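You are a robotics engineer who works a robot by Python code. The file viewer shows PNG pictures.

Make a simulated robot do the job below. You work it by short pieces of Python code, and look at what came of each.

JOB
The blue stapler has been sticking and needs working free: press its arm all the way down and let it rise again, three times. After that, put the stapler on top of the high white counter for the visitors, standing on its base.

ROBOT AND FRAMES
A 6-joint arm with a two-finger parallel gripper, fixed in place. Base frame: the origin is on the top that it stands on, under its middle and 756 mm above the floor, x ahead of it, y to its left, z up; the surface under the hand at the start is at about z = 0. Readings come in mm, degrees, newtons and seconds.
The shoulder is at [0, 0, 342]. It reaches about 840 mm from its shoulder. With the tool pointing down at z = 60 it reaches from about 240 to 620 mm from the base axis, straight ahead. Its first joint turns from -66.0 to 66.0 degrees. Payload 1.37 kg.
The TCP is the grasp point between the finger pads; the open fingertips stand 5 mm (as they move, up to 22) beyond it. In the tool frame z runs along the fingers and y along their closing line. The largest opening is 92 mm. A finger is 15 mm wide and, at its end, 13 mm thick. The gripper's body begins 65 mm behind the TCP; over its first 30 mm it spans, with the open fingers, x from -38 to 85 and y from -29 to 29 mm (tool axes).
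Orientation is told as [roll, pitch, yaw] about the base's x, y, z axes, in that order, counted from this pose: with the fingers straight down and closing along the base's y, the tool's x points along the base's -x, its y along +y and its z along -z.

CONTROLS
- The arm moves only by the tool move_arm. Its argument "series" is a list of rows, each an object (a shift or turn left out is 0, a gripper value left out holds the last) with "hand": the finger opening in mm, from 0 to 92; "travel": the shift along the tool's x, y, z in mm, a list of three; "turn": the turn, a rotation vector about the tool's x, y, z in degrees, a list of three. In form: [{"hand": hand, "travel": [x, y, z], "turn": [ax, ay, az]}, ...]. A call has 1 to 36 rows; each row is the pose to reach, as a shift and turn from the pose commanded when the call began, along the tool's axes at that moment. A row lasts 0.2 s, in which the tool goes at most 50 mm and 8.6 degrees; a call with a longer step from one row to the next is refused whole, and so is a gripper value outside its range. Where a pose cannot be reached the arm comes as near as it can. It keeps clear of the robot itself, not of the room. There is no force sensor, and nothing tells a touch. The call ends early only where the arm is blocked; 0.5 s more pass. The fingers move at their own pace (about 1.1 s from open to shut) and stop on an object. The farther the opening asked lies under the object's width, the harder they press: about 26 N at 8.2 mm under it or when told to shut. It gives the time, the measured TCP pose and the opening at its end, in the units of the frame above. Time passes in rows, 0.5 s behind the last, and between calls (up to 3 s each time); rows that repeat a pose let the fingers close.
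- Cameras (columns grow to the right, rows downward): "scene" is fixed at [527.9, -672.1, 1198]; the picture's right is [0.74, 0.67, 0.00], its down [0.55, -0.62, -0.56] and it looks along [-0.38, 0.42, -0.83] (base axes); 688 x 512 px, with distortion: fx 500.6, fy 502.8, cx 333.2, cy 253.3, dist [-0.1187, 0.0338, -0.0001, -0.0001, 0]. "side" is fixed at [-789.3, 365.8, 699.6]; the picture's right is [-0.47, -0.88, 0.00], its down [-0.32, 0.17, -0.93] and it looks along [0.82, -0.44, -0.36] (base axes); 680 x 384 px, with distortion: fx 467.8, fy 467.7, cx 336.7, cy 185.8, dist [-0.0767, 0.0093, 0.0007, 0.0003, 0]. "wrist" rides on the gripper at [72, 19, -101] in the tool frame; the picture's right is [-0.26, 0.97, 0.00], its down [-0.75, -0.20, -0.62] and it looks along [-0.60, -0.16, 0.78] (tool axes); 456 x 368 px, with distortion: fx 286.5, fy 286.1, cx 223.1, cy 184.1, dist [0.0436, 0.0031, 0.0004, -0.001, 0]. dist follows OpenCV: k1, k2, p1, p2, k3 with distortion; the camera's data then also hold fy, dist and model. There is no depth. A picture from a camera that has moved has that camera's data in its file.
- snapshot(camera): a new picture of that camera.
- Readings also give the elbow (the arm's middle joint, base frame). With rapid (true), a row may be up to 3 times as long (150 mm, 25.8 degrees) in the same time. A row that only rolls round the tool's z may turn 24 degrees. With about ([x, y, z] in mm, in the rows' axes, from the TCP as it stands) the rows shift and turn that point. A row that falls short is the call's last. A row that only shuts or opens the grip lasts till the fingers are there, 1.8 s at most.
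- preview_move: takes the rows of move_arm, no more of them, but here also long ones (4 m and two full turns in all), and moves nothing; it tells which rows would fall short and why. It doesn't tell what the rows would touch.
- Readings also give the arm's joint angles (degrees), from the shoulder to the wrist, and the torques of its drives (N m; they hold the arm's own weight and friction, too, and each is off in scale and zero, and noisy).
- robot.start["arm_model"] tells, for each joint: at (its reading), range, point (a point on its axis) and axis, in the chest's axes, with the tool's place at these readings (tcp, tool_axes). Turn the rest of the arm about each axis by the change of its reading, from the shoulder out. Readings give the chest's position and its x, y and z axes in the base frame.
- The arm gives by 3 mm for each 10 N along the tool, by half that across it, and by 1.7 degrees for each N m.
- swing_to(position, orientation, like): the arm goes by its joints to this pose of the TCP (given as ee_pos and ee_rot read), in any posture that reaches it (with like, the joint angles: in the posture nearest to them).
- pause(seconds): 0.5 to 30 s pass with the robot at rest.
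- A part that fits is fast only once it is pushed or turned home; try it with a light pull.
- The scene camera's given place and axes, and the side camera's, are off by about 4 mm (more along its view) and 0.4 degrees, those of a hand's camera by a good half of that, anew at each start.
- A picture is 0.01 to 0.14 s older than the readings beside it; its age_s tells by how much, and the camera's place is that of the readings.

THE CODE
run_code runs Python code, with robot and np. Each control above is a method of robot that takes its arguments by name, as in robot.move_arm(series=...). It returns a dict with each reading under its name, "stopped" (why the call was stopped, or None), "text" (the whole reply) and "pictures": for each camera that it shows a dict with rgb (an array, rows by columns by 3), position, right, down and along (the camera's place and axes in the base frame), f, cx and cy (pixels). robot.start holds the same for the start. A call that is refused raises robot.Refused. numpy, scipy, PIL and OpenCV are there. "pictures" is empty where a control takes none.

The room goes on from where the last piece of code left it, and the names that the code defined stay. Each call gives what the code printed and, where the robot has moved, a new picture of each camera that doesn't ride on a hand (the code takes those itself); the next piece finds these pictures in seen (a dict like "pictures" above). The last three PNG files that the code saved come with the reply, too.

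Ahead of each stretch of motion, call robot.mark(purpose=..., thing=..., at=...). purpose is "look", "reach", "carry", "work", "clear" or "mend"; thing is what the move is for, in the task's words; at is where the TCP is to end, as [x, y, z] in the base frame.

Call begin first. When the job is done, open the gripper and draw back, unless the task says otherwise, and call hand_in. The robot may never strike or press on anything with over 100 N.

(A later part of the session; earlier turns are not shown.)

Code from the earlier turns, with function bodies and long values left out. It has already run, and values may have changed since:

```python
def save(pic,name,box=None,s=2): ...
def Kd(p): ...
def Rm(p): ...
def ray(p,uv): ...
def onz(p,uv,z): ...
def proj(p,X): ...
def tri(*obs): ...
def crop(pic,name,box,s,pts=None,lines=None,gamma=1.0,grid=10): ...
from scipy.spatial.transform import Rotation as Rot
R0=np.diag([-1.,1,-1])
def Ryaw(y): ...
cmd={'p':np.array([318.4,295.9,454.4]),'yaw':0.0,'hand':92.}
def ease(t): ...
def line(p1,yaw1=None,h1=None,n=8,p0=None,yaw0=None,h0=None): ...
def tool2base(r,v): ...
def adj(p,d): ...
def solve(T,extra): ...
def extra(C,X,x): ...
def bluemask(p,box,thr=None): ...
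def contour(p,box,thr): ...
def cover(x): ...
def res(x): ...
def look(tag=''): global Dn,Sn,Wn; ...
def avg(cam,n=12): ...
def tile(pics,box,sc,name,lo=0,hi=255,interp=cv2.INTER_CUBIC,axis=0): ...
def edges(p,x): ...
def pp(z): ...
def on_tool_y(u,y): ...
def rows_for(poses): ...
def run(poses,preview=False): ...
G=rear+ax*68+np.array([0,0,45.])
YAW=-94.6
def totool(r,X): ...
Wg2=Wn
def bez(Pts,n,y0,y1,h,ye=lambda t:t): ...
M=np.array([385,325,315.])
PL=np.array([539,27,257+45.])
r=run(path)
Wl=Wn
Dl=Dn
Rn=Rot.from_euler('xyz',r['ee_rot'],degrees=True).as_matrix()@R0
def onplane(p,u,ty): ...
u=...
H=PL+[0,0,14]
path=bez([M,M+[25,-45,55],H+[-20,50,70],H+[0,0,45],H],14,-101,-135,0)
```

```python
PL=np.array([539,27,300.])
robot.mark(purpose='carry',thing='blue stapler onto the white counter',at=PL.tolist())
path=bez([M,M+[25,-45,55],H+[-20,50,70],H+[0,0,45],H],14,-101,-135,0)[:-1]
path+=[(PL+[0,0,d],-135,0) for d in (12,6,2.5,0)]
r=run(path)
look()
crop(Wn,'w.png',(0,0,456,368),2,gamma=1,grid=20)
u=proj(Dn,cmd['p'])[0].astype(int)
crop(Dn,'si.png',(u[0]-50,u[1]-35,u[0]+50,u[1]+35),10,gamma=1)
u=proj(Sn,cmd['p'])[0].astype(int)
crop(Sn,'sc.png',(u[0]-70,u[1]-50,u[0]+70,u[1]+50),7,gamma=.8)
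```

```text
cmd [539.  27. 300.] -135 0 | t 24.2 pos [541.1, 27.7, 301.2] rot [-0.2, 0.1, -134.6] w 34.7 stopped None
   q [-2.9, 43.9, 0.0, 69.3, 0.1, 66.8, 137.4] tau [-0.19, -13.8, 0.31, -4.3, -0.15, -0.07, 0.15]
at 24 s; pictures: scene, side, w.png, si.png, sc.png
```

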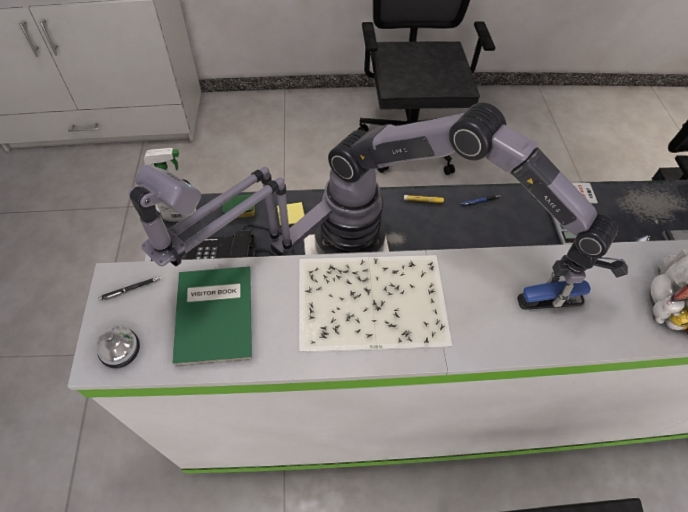

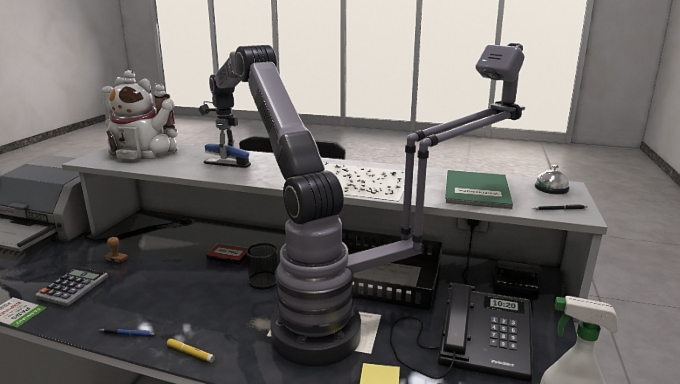

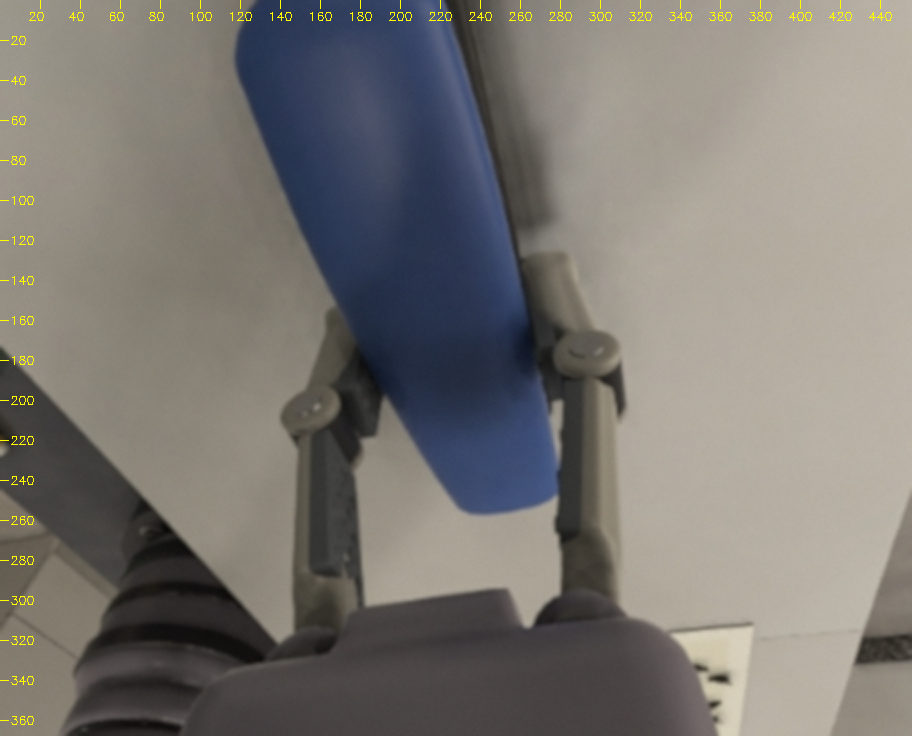

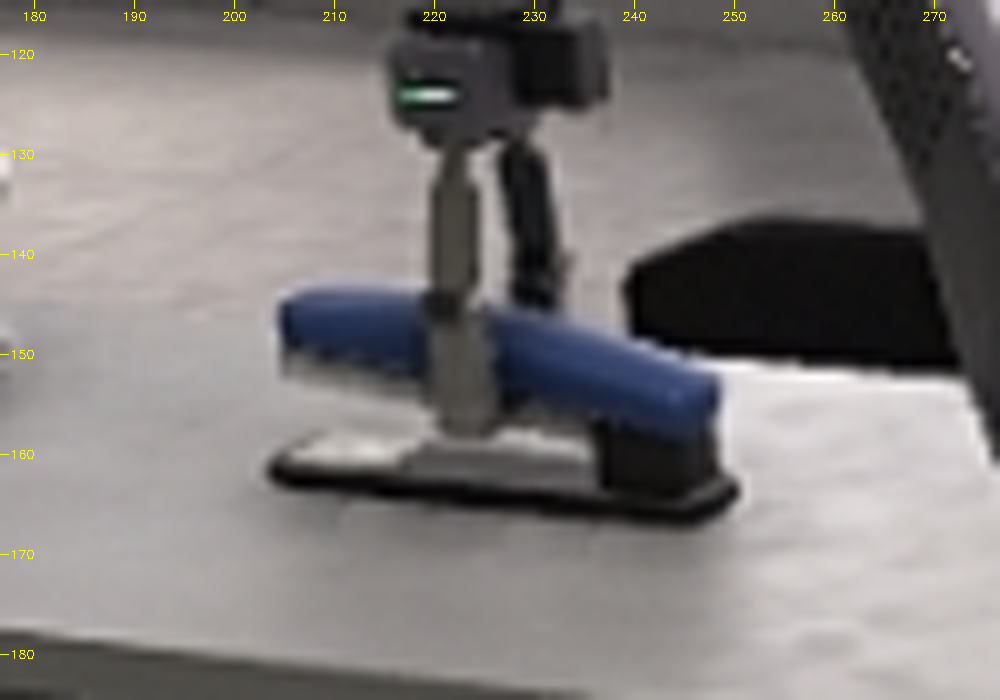

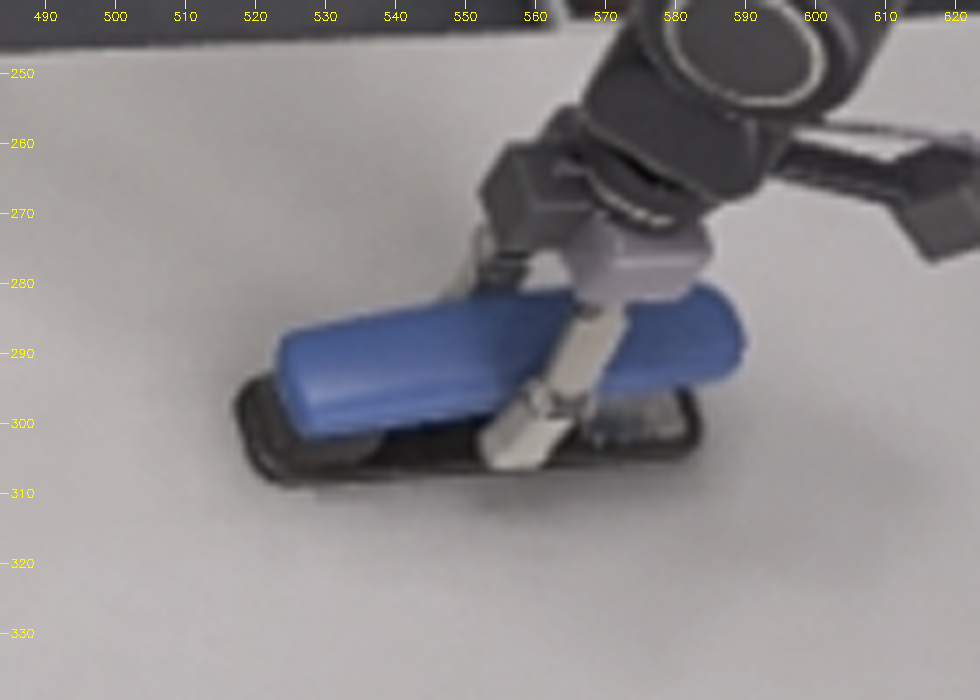

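```python
print('paper corner',tri((Wn,(376.5,311.5)),(Sn,(451.5,345.3))))
print('seam at far edge',tri((Wn,(431,315)),(Sn,(446.3,372))))
print('near edge n at z=257',[round(float((lambda X:(X[0]-X[1])*.7071)(onz(Wn,u,257))),1) for u in [(0,173),(70,248),(135,319)]])
def prof(p,x):
    im=p['rgb'].astype(float);b=(im[...,2]-(im[...,0]+im[...,1])/2)[235:270,x-3:x+4].mean(1)
    y=np.arange(235,270);yy=np.arange(235,269,.02);bb=np.interp(yy,y,b);t=(b[5:12].mean()+b[-6:].mean())/2;return round(float(yy[bb>t].max()),2)
print([[prof(p,x) for x in (240,255,268)] for p in (Wg2,Wl,Wn)])
tile([Wg2,Wl,Wn],(205,0,275,120),5,'w.png',0,200,axis=1)
```

```text
paper corner (array([ 439.8, -202.2,  257.3]), [array([-0.5,  0.3]), array([0.1, 0.3])])
seam at far edge (array([ 463.1, -254.4,  255.1]), [array([ 1. , -0.5]), array([-0.3, -0.5])])
near edge n at z=257 [216.7, 215.7, 215.1]
[[257.74, 256.48, 253.42], [258.22, 256.76, 253.86], [256.8, 255.38, 252.24]]
at 24 s; pictures: w.png
```

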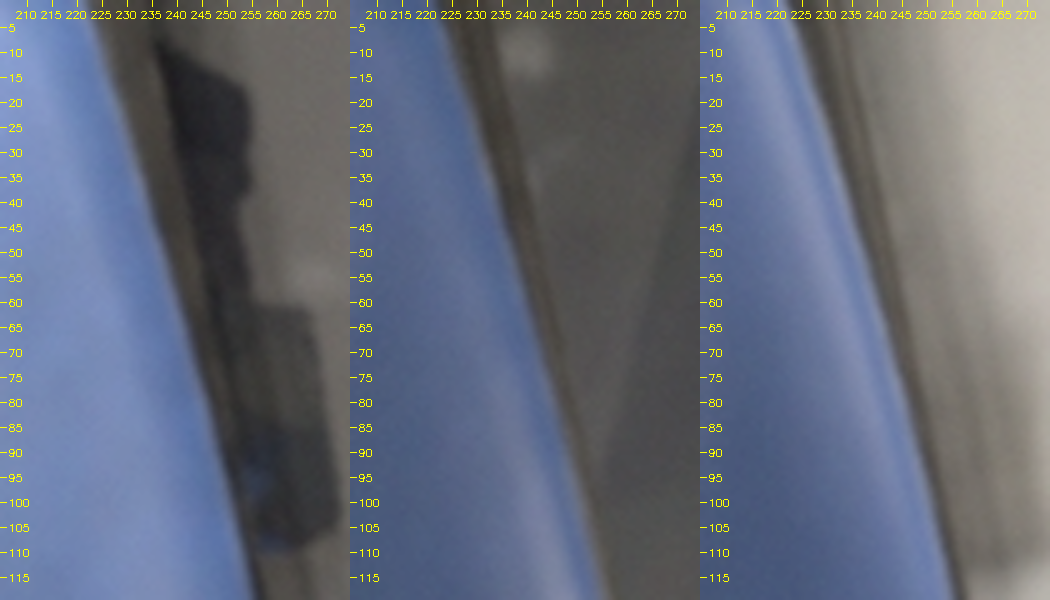

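```python
E=np.array([490,70,430.])
robot.mark(purpose='clear',thing='blue stapler',at=E.tolist())
r=run([(PL,-135,66)])
if r['width']>55:
    path=bez([PL,PL+[0,0,110],E],7,-135,-135,66)
    r=run(path)
look()
crop(Wn,'w.png',(0,0,456,368),2,gamma=1,grid=20)
crop(Dn,'si.png',(175,115,275,185),10,gamma=1)
crop(Sn,'sc.png',(490,240,630,340),7,gamma=.8)
```

```text
cmd [539.  27. 300.] -135 66 | t 25.2 pos [540.7, 26.8, 301.8] rot [-0.1, 0.0, -134.6] w 65.7 stopped None
   q [-2.9, 43.9, 0.0, 69.5, 0.1, 66.6, 137.5] tau [0.04, -13.6, 0.57, -4.21, -0.03, -0.11, 0.12]
cmd [490.  70. 430.] -135.0 66 | t 27.0 pos [489.8, 70.2, 431.7] rot [-0.1, 0.0, -134.6] w 65.7 stopped None
   q [-8.1, 31.3, 0.0, 66.2, 0.0, 82.5, 142.8] tau [-0.02, -11.7, 0.28, -4.32, 0.04, -0.06, 0.14]
at 27 s; pictures: scene, side, w.png, si.png, sc.png
```

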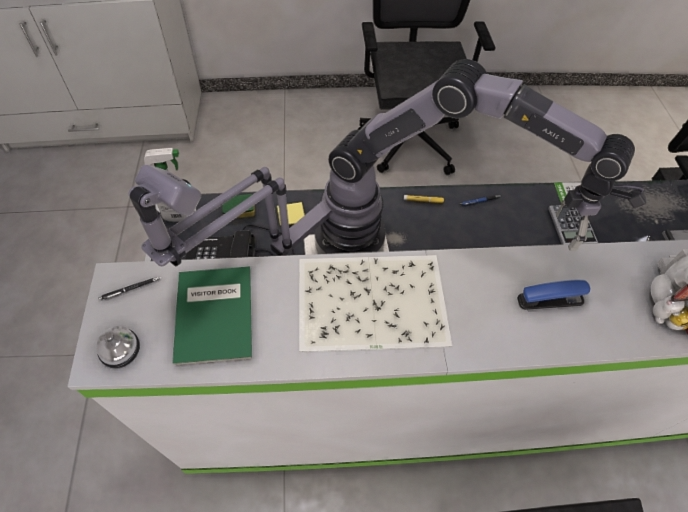

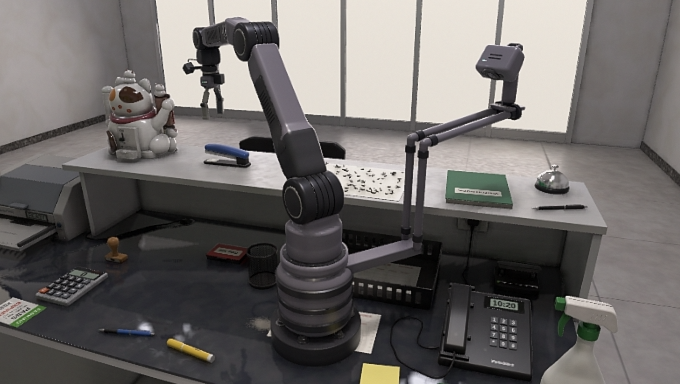

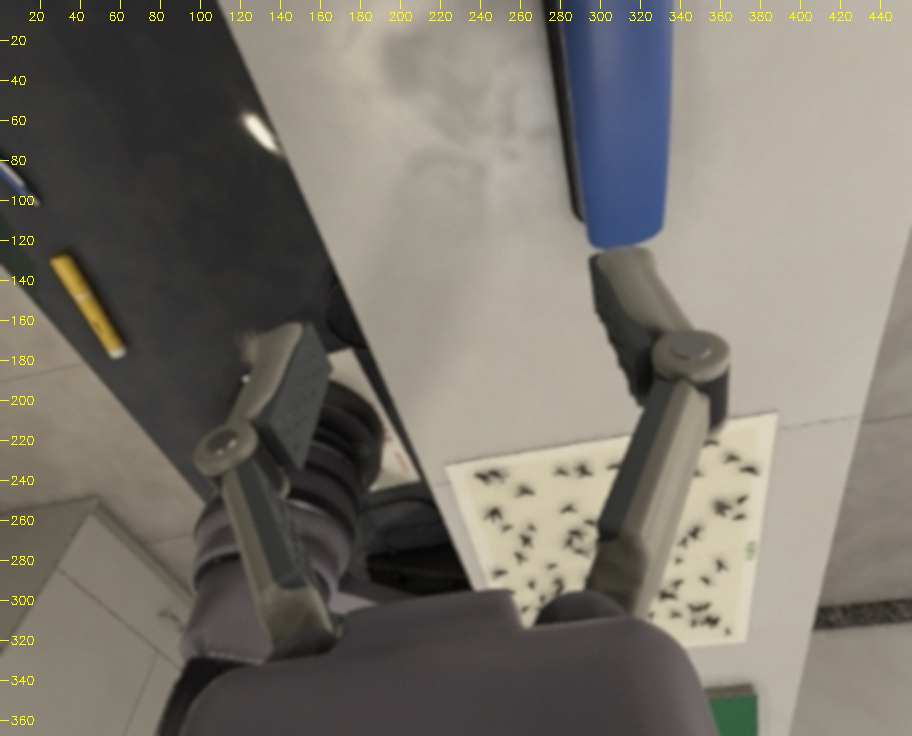

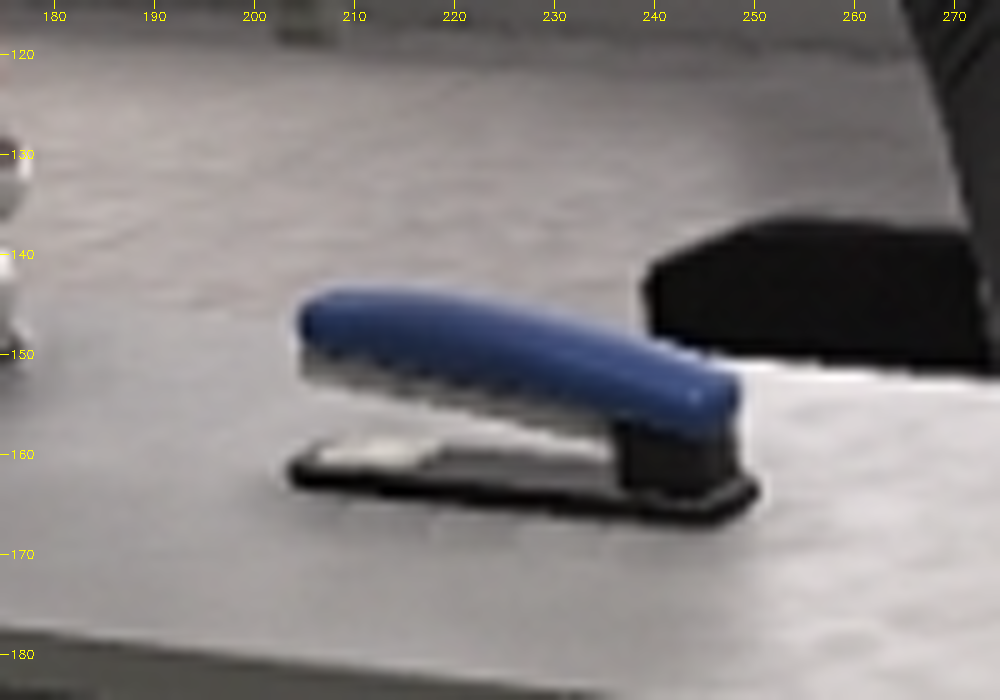

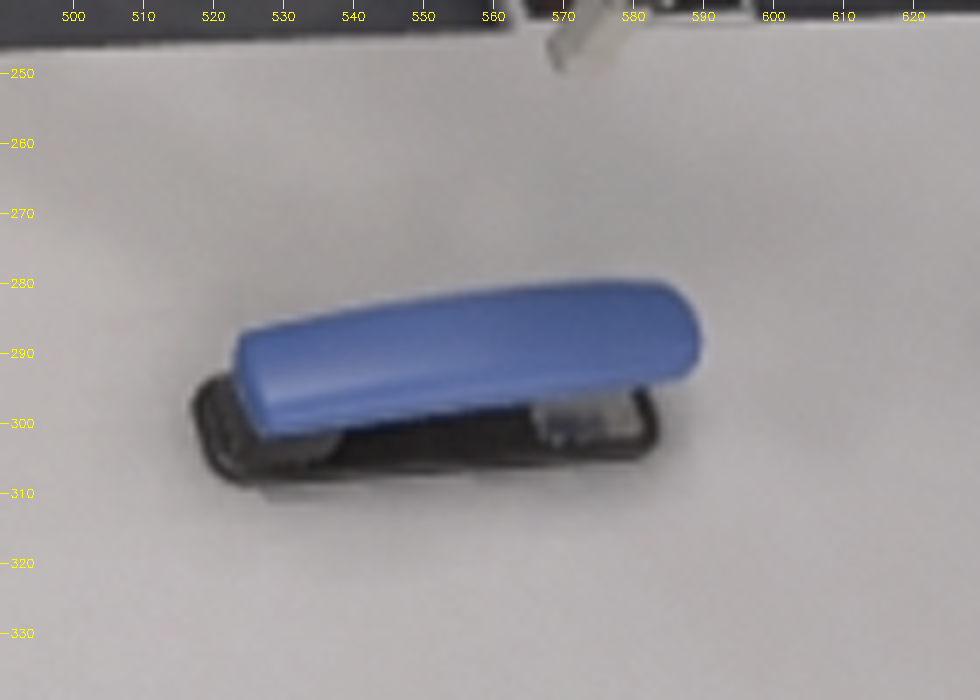

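Request:
hand_in()

```text
Handed in.
```

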